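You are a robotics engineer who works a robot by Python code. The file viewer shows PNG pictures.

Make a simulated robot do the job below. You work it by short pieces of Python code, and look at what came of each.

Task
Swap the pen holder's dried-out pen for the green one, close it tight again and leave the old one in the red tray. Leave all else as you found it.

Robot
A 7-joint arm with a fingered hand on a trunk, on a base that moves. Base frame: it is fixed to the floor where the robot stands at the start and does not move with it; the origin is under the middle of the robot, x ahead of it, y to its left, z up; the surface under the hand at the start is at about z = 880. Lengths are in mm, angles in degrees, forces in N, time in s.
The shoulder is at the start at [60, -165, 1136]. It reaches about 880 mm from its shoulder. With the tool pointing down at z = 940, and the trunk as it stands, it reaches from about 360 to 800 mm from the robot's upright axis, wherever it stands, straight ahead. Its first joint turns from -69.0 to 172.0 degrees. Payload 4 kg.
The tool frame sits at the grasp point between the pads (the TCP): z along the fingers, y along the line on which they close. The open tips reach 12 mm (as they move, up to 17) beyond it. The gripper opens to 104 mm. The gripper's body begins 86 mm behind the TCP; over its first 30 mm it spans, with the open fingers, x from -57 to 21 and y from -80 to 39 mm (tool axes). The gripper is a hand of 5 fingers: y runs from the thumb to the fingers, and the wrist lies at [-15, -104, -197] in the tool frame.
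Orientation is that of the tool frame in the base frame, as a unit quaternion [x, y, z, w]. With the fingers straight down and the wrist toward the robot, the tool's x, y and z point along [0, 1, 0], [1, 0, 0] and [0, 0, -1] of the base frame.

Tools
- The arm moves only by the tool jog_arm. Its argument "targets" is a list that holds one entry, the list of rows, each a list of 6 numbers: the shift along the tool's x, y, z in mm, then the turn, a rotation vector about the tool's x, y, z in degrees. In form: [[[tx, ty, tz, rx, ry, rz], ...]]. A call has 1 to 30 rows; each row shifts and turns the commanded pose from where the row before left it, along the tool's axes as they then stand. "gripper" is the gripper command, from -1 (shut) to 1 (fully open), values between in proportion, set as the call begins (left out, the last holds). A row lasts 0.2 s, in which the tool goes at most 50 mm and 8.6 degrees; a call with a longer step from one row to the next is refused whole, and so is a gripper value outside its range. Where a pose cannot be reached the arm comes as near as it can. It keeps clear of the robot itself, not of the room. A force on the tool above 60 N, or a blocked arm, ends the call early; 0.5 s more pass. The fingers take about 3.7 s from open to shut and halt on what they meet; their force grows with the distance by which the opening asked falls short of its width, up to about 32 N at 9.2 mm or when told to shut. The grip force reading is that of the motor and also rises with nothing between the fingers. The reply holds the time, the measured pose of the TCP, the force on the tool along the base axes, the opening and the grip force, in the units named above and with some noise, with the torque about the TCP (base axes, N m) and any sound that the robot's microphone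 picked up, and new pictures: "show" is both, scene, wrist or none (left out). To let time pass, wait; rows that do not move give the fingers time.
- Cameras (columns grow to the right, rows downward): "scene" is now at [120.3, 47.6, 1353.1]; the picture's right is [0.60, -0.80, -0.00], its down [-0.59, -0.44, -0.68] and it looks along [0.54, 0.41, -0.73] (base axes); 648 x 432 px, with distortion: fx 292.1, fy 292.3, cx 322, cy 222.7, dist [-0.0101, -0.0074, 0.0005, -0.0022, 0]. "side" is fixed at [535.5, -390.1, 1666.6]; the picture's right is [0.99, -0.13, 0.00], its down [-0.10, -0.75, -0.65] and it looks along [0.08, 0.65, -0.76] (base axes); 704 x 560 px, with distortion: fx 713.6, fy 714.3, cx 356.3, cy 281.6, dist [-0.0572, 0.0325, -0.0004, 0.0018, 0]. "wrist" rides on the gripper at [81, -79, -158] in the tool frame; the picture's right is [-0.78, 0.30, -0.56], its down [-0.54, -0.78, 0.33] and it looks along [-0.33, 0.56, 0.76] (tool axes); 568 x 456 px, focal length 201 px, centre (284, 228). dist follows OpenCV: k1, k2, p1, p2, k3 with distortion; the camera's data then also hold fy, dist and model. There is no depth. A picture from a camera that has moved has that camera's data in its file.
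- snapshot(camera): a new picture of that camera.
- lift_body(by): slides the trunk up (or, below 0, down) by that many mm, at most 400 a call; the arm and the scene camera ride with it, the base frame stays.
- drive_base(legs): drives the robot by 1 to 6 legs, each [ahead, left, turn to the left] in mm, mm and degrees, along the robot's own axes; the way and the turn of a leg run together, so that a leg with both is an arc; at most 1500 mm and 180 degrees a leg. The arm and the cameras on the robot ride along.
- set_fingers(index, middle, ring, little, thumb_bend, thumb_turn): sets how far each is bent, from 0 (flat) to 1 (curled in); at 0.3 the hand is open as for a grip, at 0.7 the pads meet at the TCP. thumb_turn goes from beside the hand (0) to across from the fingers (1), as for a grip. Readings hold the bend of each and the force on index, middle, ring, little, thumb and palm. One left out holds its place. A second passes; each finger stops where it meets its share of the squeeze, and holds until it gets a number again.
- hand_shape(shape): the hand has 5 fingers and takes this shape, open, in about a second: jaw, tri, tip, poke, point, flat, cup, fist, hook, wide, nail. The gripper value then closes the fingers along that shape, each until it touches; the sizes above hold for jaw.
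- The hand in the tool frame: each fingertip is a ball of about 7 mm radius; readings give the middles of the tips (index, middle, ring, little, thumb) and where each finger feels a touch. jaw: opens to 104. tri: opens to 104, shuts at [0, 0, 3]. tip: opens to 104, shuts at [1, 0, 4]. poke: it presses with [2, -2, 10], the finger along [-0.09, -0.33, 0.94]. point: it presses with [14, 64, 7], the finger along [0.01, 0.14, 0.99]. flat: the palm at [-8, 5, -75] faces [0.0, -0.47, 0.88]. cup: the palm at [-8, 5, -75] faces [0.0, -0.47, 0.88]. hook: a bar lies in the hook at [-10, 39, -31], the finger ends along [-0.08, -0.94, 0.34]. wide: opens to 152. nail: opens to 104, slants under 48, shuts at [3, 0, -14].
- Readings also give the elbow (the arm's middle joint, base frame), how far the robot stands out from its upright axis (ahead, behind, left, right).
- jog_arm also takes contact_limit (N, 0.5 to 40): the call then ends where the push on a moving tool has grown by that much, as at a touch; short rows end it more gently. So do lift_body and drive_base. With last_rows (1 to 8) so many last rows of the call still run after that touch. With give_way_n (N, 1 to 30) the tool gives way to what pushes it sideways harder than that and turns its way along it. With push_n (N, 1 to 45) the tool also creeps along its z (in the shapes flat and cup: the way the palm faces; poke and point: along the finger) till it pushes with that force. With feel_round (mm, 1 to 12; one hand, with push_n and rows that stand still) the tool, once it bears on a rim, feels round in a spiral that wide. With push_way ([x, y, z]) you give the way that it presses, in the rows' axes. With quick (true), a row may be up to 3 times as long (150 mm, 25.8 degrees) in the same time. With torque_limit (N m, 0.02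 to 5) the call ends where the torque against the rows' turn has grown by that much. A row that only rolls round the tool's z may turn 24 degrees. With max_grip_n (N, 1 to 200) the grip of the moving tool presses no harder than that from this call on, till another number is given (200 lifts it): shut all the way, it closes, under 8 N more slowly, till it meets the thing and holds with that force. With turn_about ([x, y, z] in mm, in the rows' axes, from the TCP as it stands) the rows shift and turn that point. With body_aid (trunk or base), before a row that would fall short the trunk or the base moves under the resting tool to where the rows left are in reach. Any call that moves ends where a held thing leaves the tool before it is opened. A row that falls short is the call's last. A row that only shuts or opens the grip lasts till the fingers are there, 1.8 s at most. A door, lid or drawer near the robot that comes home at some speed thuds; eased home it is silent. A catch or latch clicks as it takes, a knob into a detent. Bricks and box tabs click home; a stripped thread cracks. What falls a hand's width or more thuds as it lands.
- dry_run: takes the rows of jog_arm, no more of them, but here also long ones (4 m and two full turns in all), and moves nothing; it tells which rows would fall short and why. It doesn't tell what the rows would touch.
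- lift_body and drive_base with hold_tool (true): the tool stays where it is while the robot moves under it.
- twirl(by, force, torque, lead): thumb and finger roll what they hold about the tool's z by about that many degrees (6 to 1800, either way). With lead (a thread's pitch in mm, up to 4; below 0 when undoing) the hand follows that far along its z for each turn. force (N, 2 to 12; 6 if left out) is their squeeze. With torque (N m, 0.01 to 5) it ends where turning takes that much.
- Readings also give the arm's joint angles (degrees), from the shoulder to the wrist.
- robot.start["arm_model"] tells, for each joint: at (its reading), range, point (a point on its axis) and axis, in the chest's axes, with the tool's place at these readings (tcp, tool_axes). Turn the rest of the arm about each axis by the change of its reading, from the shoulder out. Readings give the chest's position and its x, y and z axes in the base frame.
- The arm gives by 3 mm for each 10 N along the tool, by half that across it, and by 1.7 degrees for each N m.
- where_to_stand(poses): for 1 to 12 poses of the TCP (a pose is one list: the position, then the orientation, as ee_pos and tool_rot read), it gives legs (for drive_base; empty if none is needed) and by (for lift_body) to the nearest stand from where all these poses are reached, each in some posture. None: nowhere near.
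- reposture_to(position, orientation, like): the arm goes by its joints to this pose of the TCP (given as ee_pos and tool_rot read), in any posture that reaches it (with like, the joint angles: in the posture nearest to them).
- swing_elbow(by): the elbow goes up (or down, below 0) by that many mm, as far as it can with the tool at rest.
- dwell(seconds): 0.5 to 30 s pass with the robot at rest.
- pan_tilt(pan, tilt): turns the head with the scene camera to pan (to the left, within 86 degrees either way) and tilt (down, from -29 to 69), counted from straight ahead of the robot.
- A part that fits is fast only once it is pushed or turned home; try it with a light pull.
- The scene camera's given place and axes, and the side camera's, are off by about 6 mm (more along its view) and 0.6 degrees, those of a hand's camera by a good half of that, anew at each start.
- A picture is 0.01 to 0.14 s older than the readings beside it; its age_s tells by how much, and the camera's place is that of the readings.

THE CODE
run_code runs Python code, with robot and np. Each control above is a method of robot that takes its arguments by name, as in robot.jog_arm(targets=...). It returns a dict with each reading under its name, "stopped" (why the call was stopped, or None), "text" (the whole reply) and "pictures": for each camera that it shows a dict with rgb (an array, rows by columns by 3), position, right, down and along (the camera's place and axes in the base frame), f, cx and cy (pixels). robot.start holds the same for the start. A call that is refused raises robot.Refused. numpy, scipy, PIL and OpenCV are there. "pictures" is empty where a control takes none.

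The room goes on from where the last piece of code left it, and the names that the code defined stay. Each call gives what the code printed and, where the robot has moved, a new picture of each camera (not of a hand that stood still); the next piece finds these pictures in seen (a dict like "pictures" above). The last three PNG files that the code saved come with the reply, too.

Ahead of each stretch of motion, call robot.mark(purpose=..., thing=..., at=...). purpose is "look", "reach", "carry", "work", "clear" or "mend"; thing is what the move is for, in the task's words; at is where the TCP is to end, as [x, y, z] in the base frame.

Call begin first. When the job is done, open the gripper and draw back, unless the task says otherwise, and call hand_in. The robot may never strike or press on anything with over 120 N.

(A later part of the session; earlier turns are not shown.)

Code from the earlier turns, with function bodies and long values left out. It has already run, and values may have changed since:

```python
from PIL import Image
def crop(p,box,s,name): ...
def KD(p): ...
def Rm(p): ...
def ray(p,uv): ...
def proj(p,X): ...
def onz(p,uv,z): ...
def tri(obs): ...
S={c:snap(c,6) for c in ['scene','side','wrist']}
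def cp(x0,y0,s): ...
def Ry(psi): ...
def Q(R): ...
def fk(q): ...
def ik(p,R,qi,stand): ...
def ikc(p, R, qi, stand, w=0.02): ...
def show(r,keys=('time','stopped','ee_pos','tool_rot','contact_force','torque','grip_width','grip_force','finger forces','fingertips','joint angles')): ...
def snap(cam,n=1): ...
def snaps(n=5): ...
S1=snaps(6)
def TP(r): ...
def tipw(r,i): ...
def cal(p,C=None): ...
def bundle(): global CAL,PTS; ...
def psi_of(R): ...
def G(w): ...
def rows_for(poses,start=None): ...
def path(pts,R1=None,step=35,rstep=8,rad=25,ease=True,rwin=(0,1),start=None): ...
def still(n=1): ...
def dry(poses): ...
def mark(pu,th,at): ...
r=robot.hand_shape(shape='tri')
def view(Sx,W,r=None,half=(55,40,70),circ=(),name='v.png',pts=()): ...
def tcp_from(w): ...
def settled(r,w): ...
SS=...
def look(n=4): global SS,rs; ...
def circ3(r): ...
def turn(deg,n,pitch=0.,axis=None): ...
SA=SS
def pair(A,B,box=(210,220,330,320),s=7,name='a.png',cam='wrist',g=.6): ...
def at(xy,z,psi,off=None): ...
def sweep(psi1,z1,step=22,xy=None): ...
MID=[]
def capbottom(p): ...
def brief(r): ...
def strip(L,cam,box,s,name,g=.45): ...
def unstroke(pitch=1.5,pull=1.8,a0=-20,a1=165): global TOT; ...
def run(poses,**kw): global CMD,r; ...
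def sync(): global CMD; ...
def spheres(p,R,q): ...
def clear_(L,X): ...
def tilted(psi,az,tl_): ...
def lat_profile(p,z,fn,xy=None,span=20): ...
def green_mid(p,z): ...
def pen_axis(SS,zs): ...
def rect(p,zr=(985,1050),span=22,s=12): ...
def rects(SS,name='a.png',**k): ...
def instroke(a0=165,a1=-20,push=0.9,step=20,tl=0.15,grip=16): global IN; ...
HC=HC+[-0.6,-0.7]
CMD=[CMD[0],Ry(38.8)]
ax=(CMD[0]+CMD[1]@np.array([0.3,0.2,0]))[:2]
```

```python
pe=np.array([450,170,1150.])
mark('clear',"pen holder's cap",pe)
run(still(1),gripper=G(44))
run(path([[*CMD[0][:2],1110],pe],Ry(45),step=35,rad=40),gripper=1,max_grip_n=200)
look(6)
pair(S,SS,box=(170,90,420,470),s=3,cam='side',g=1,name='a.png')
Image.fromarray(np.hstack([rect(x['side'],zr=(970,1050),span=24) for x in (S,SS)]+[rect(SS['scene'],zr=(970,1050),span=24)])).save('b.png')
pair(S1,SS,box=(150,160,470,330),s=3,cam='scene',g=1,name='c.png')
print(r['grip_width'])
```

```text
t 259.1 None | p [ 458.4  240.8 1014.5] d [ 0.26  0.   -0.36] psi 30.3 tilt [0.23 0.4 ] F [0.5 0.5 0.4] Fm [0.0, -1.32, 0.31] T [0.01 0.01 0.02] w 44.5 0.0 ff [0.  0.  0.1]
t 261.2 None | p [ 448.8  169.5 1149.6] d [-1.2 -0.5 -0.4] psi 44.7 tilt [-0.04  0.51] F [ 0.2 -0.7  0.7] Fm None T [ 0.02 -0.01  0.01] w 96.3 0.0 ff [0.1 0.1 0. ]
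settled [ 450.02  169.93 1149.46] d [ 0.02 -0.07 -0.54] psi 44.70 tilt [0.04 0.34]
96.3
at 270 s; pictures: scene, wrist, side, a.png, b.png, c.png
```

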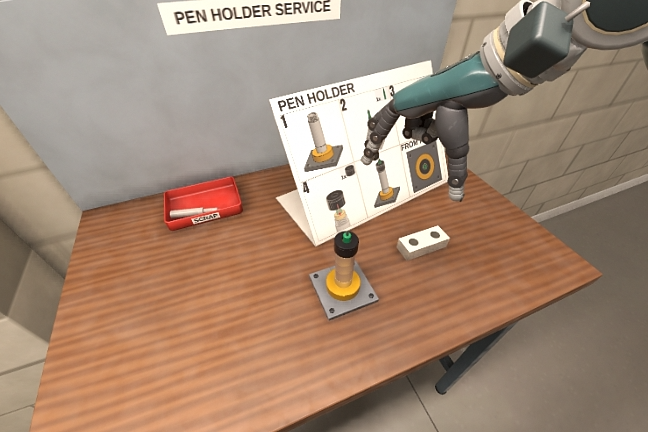

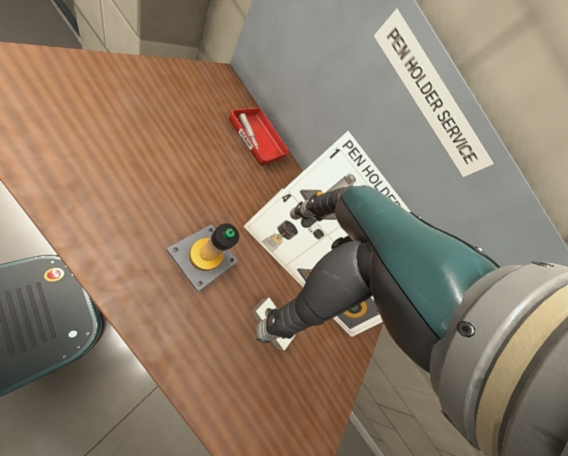

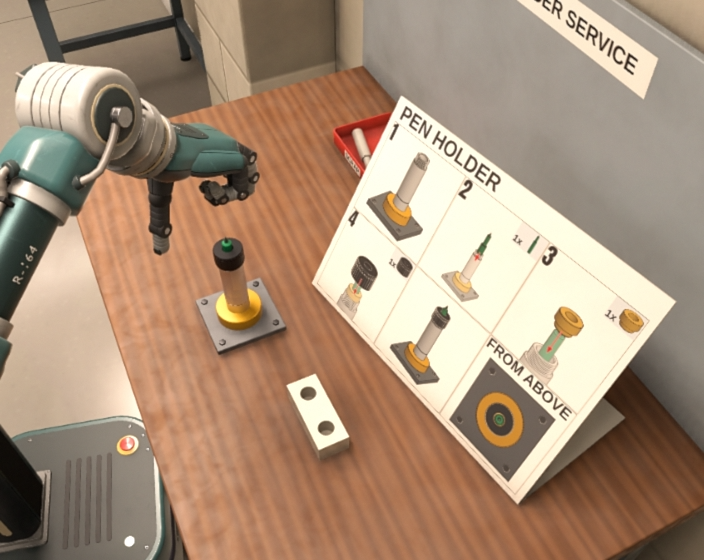

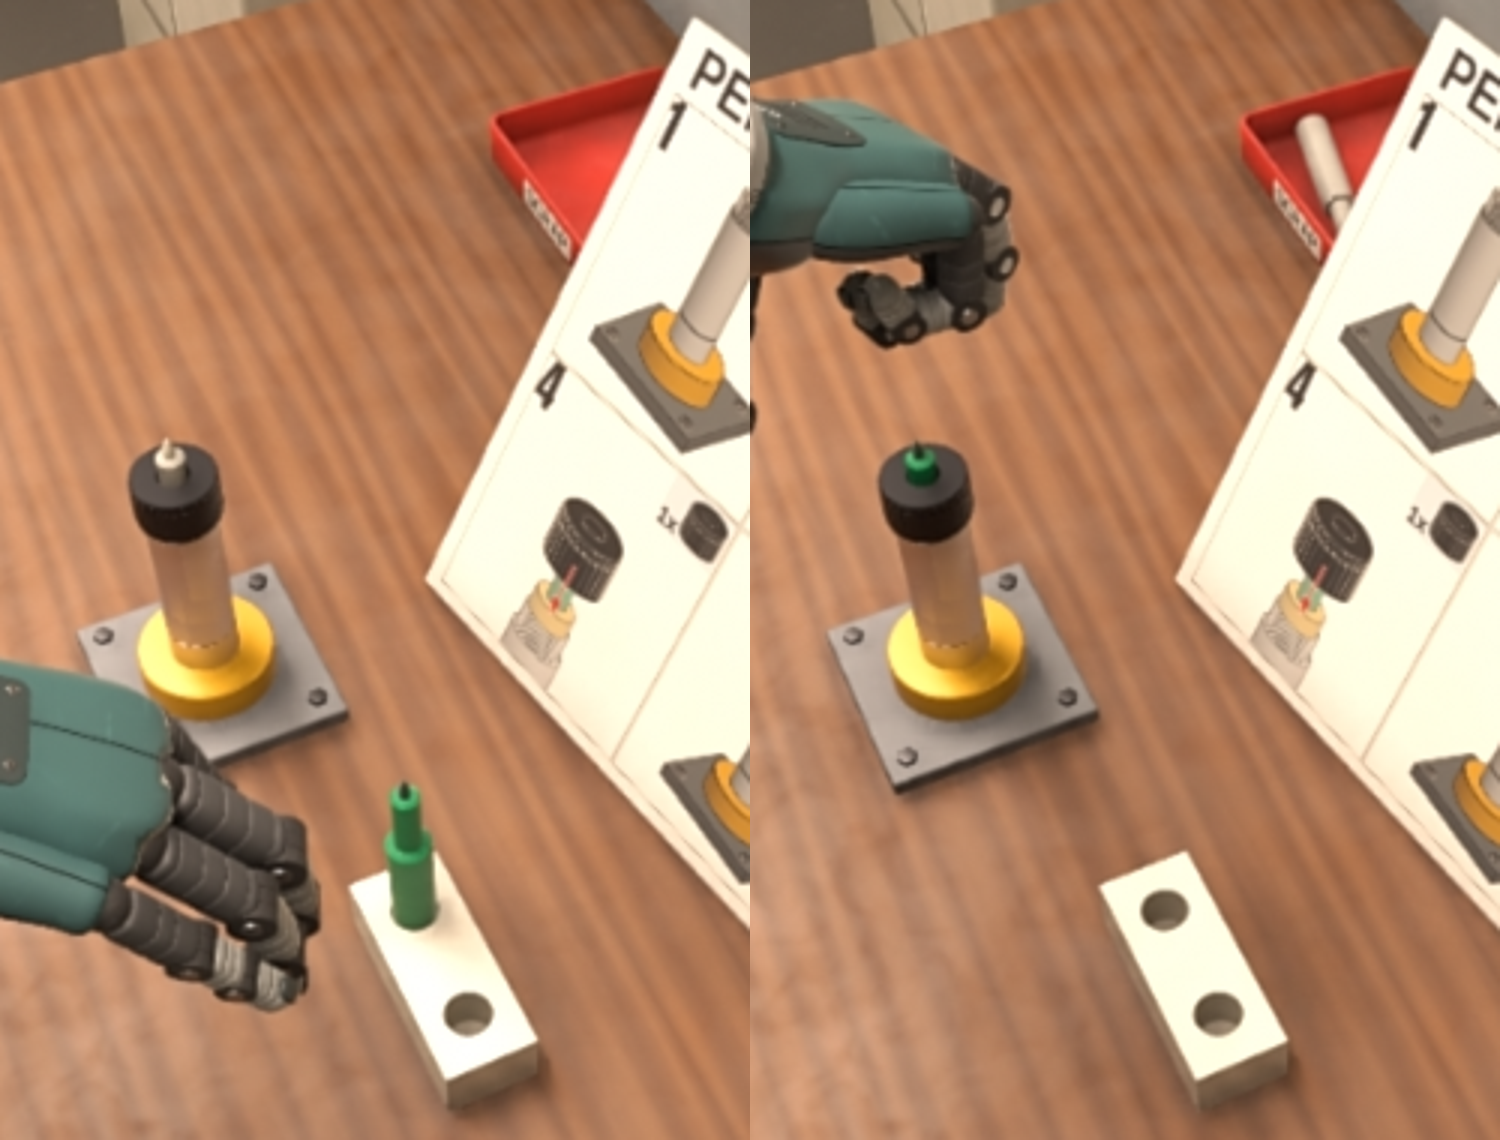

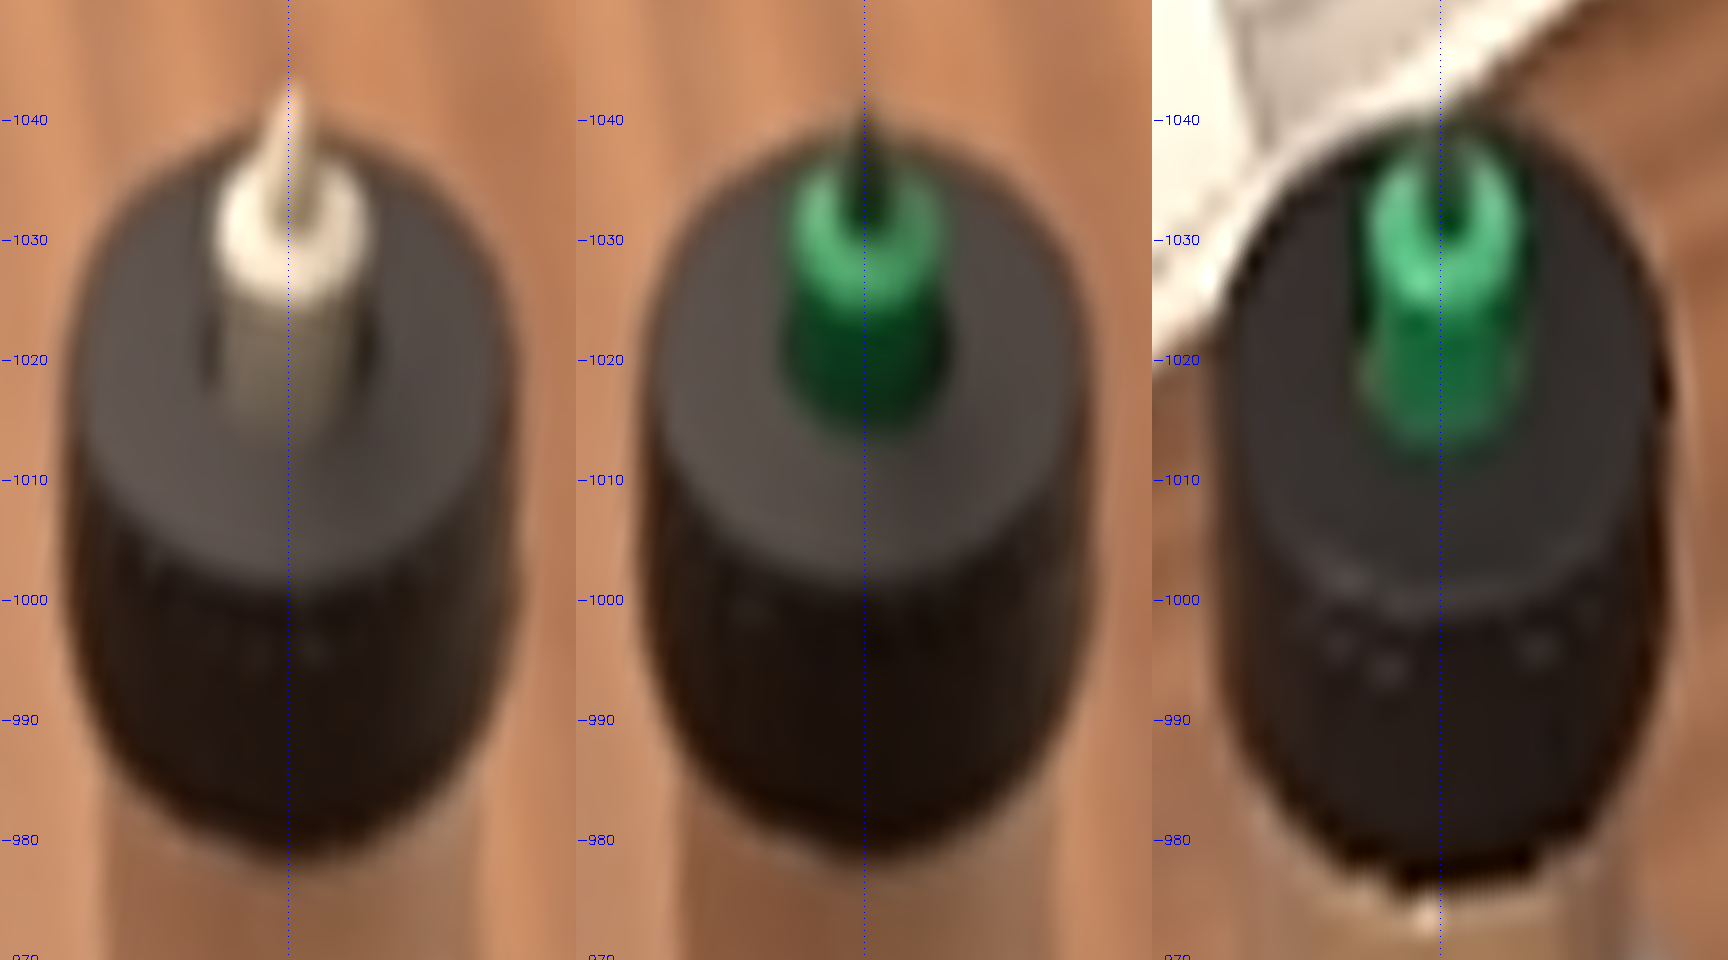

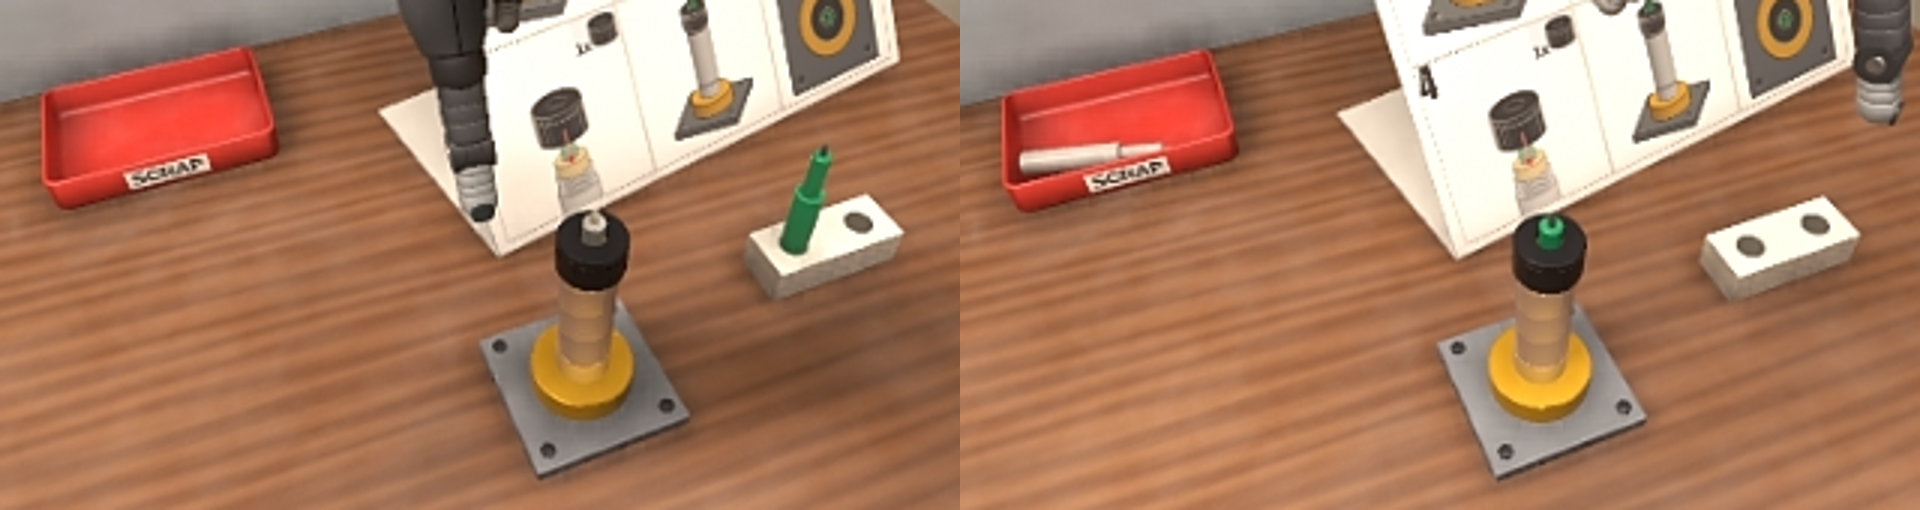

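Request:
hand_in()

```text
Handed in.
```

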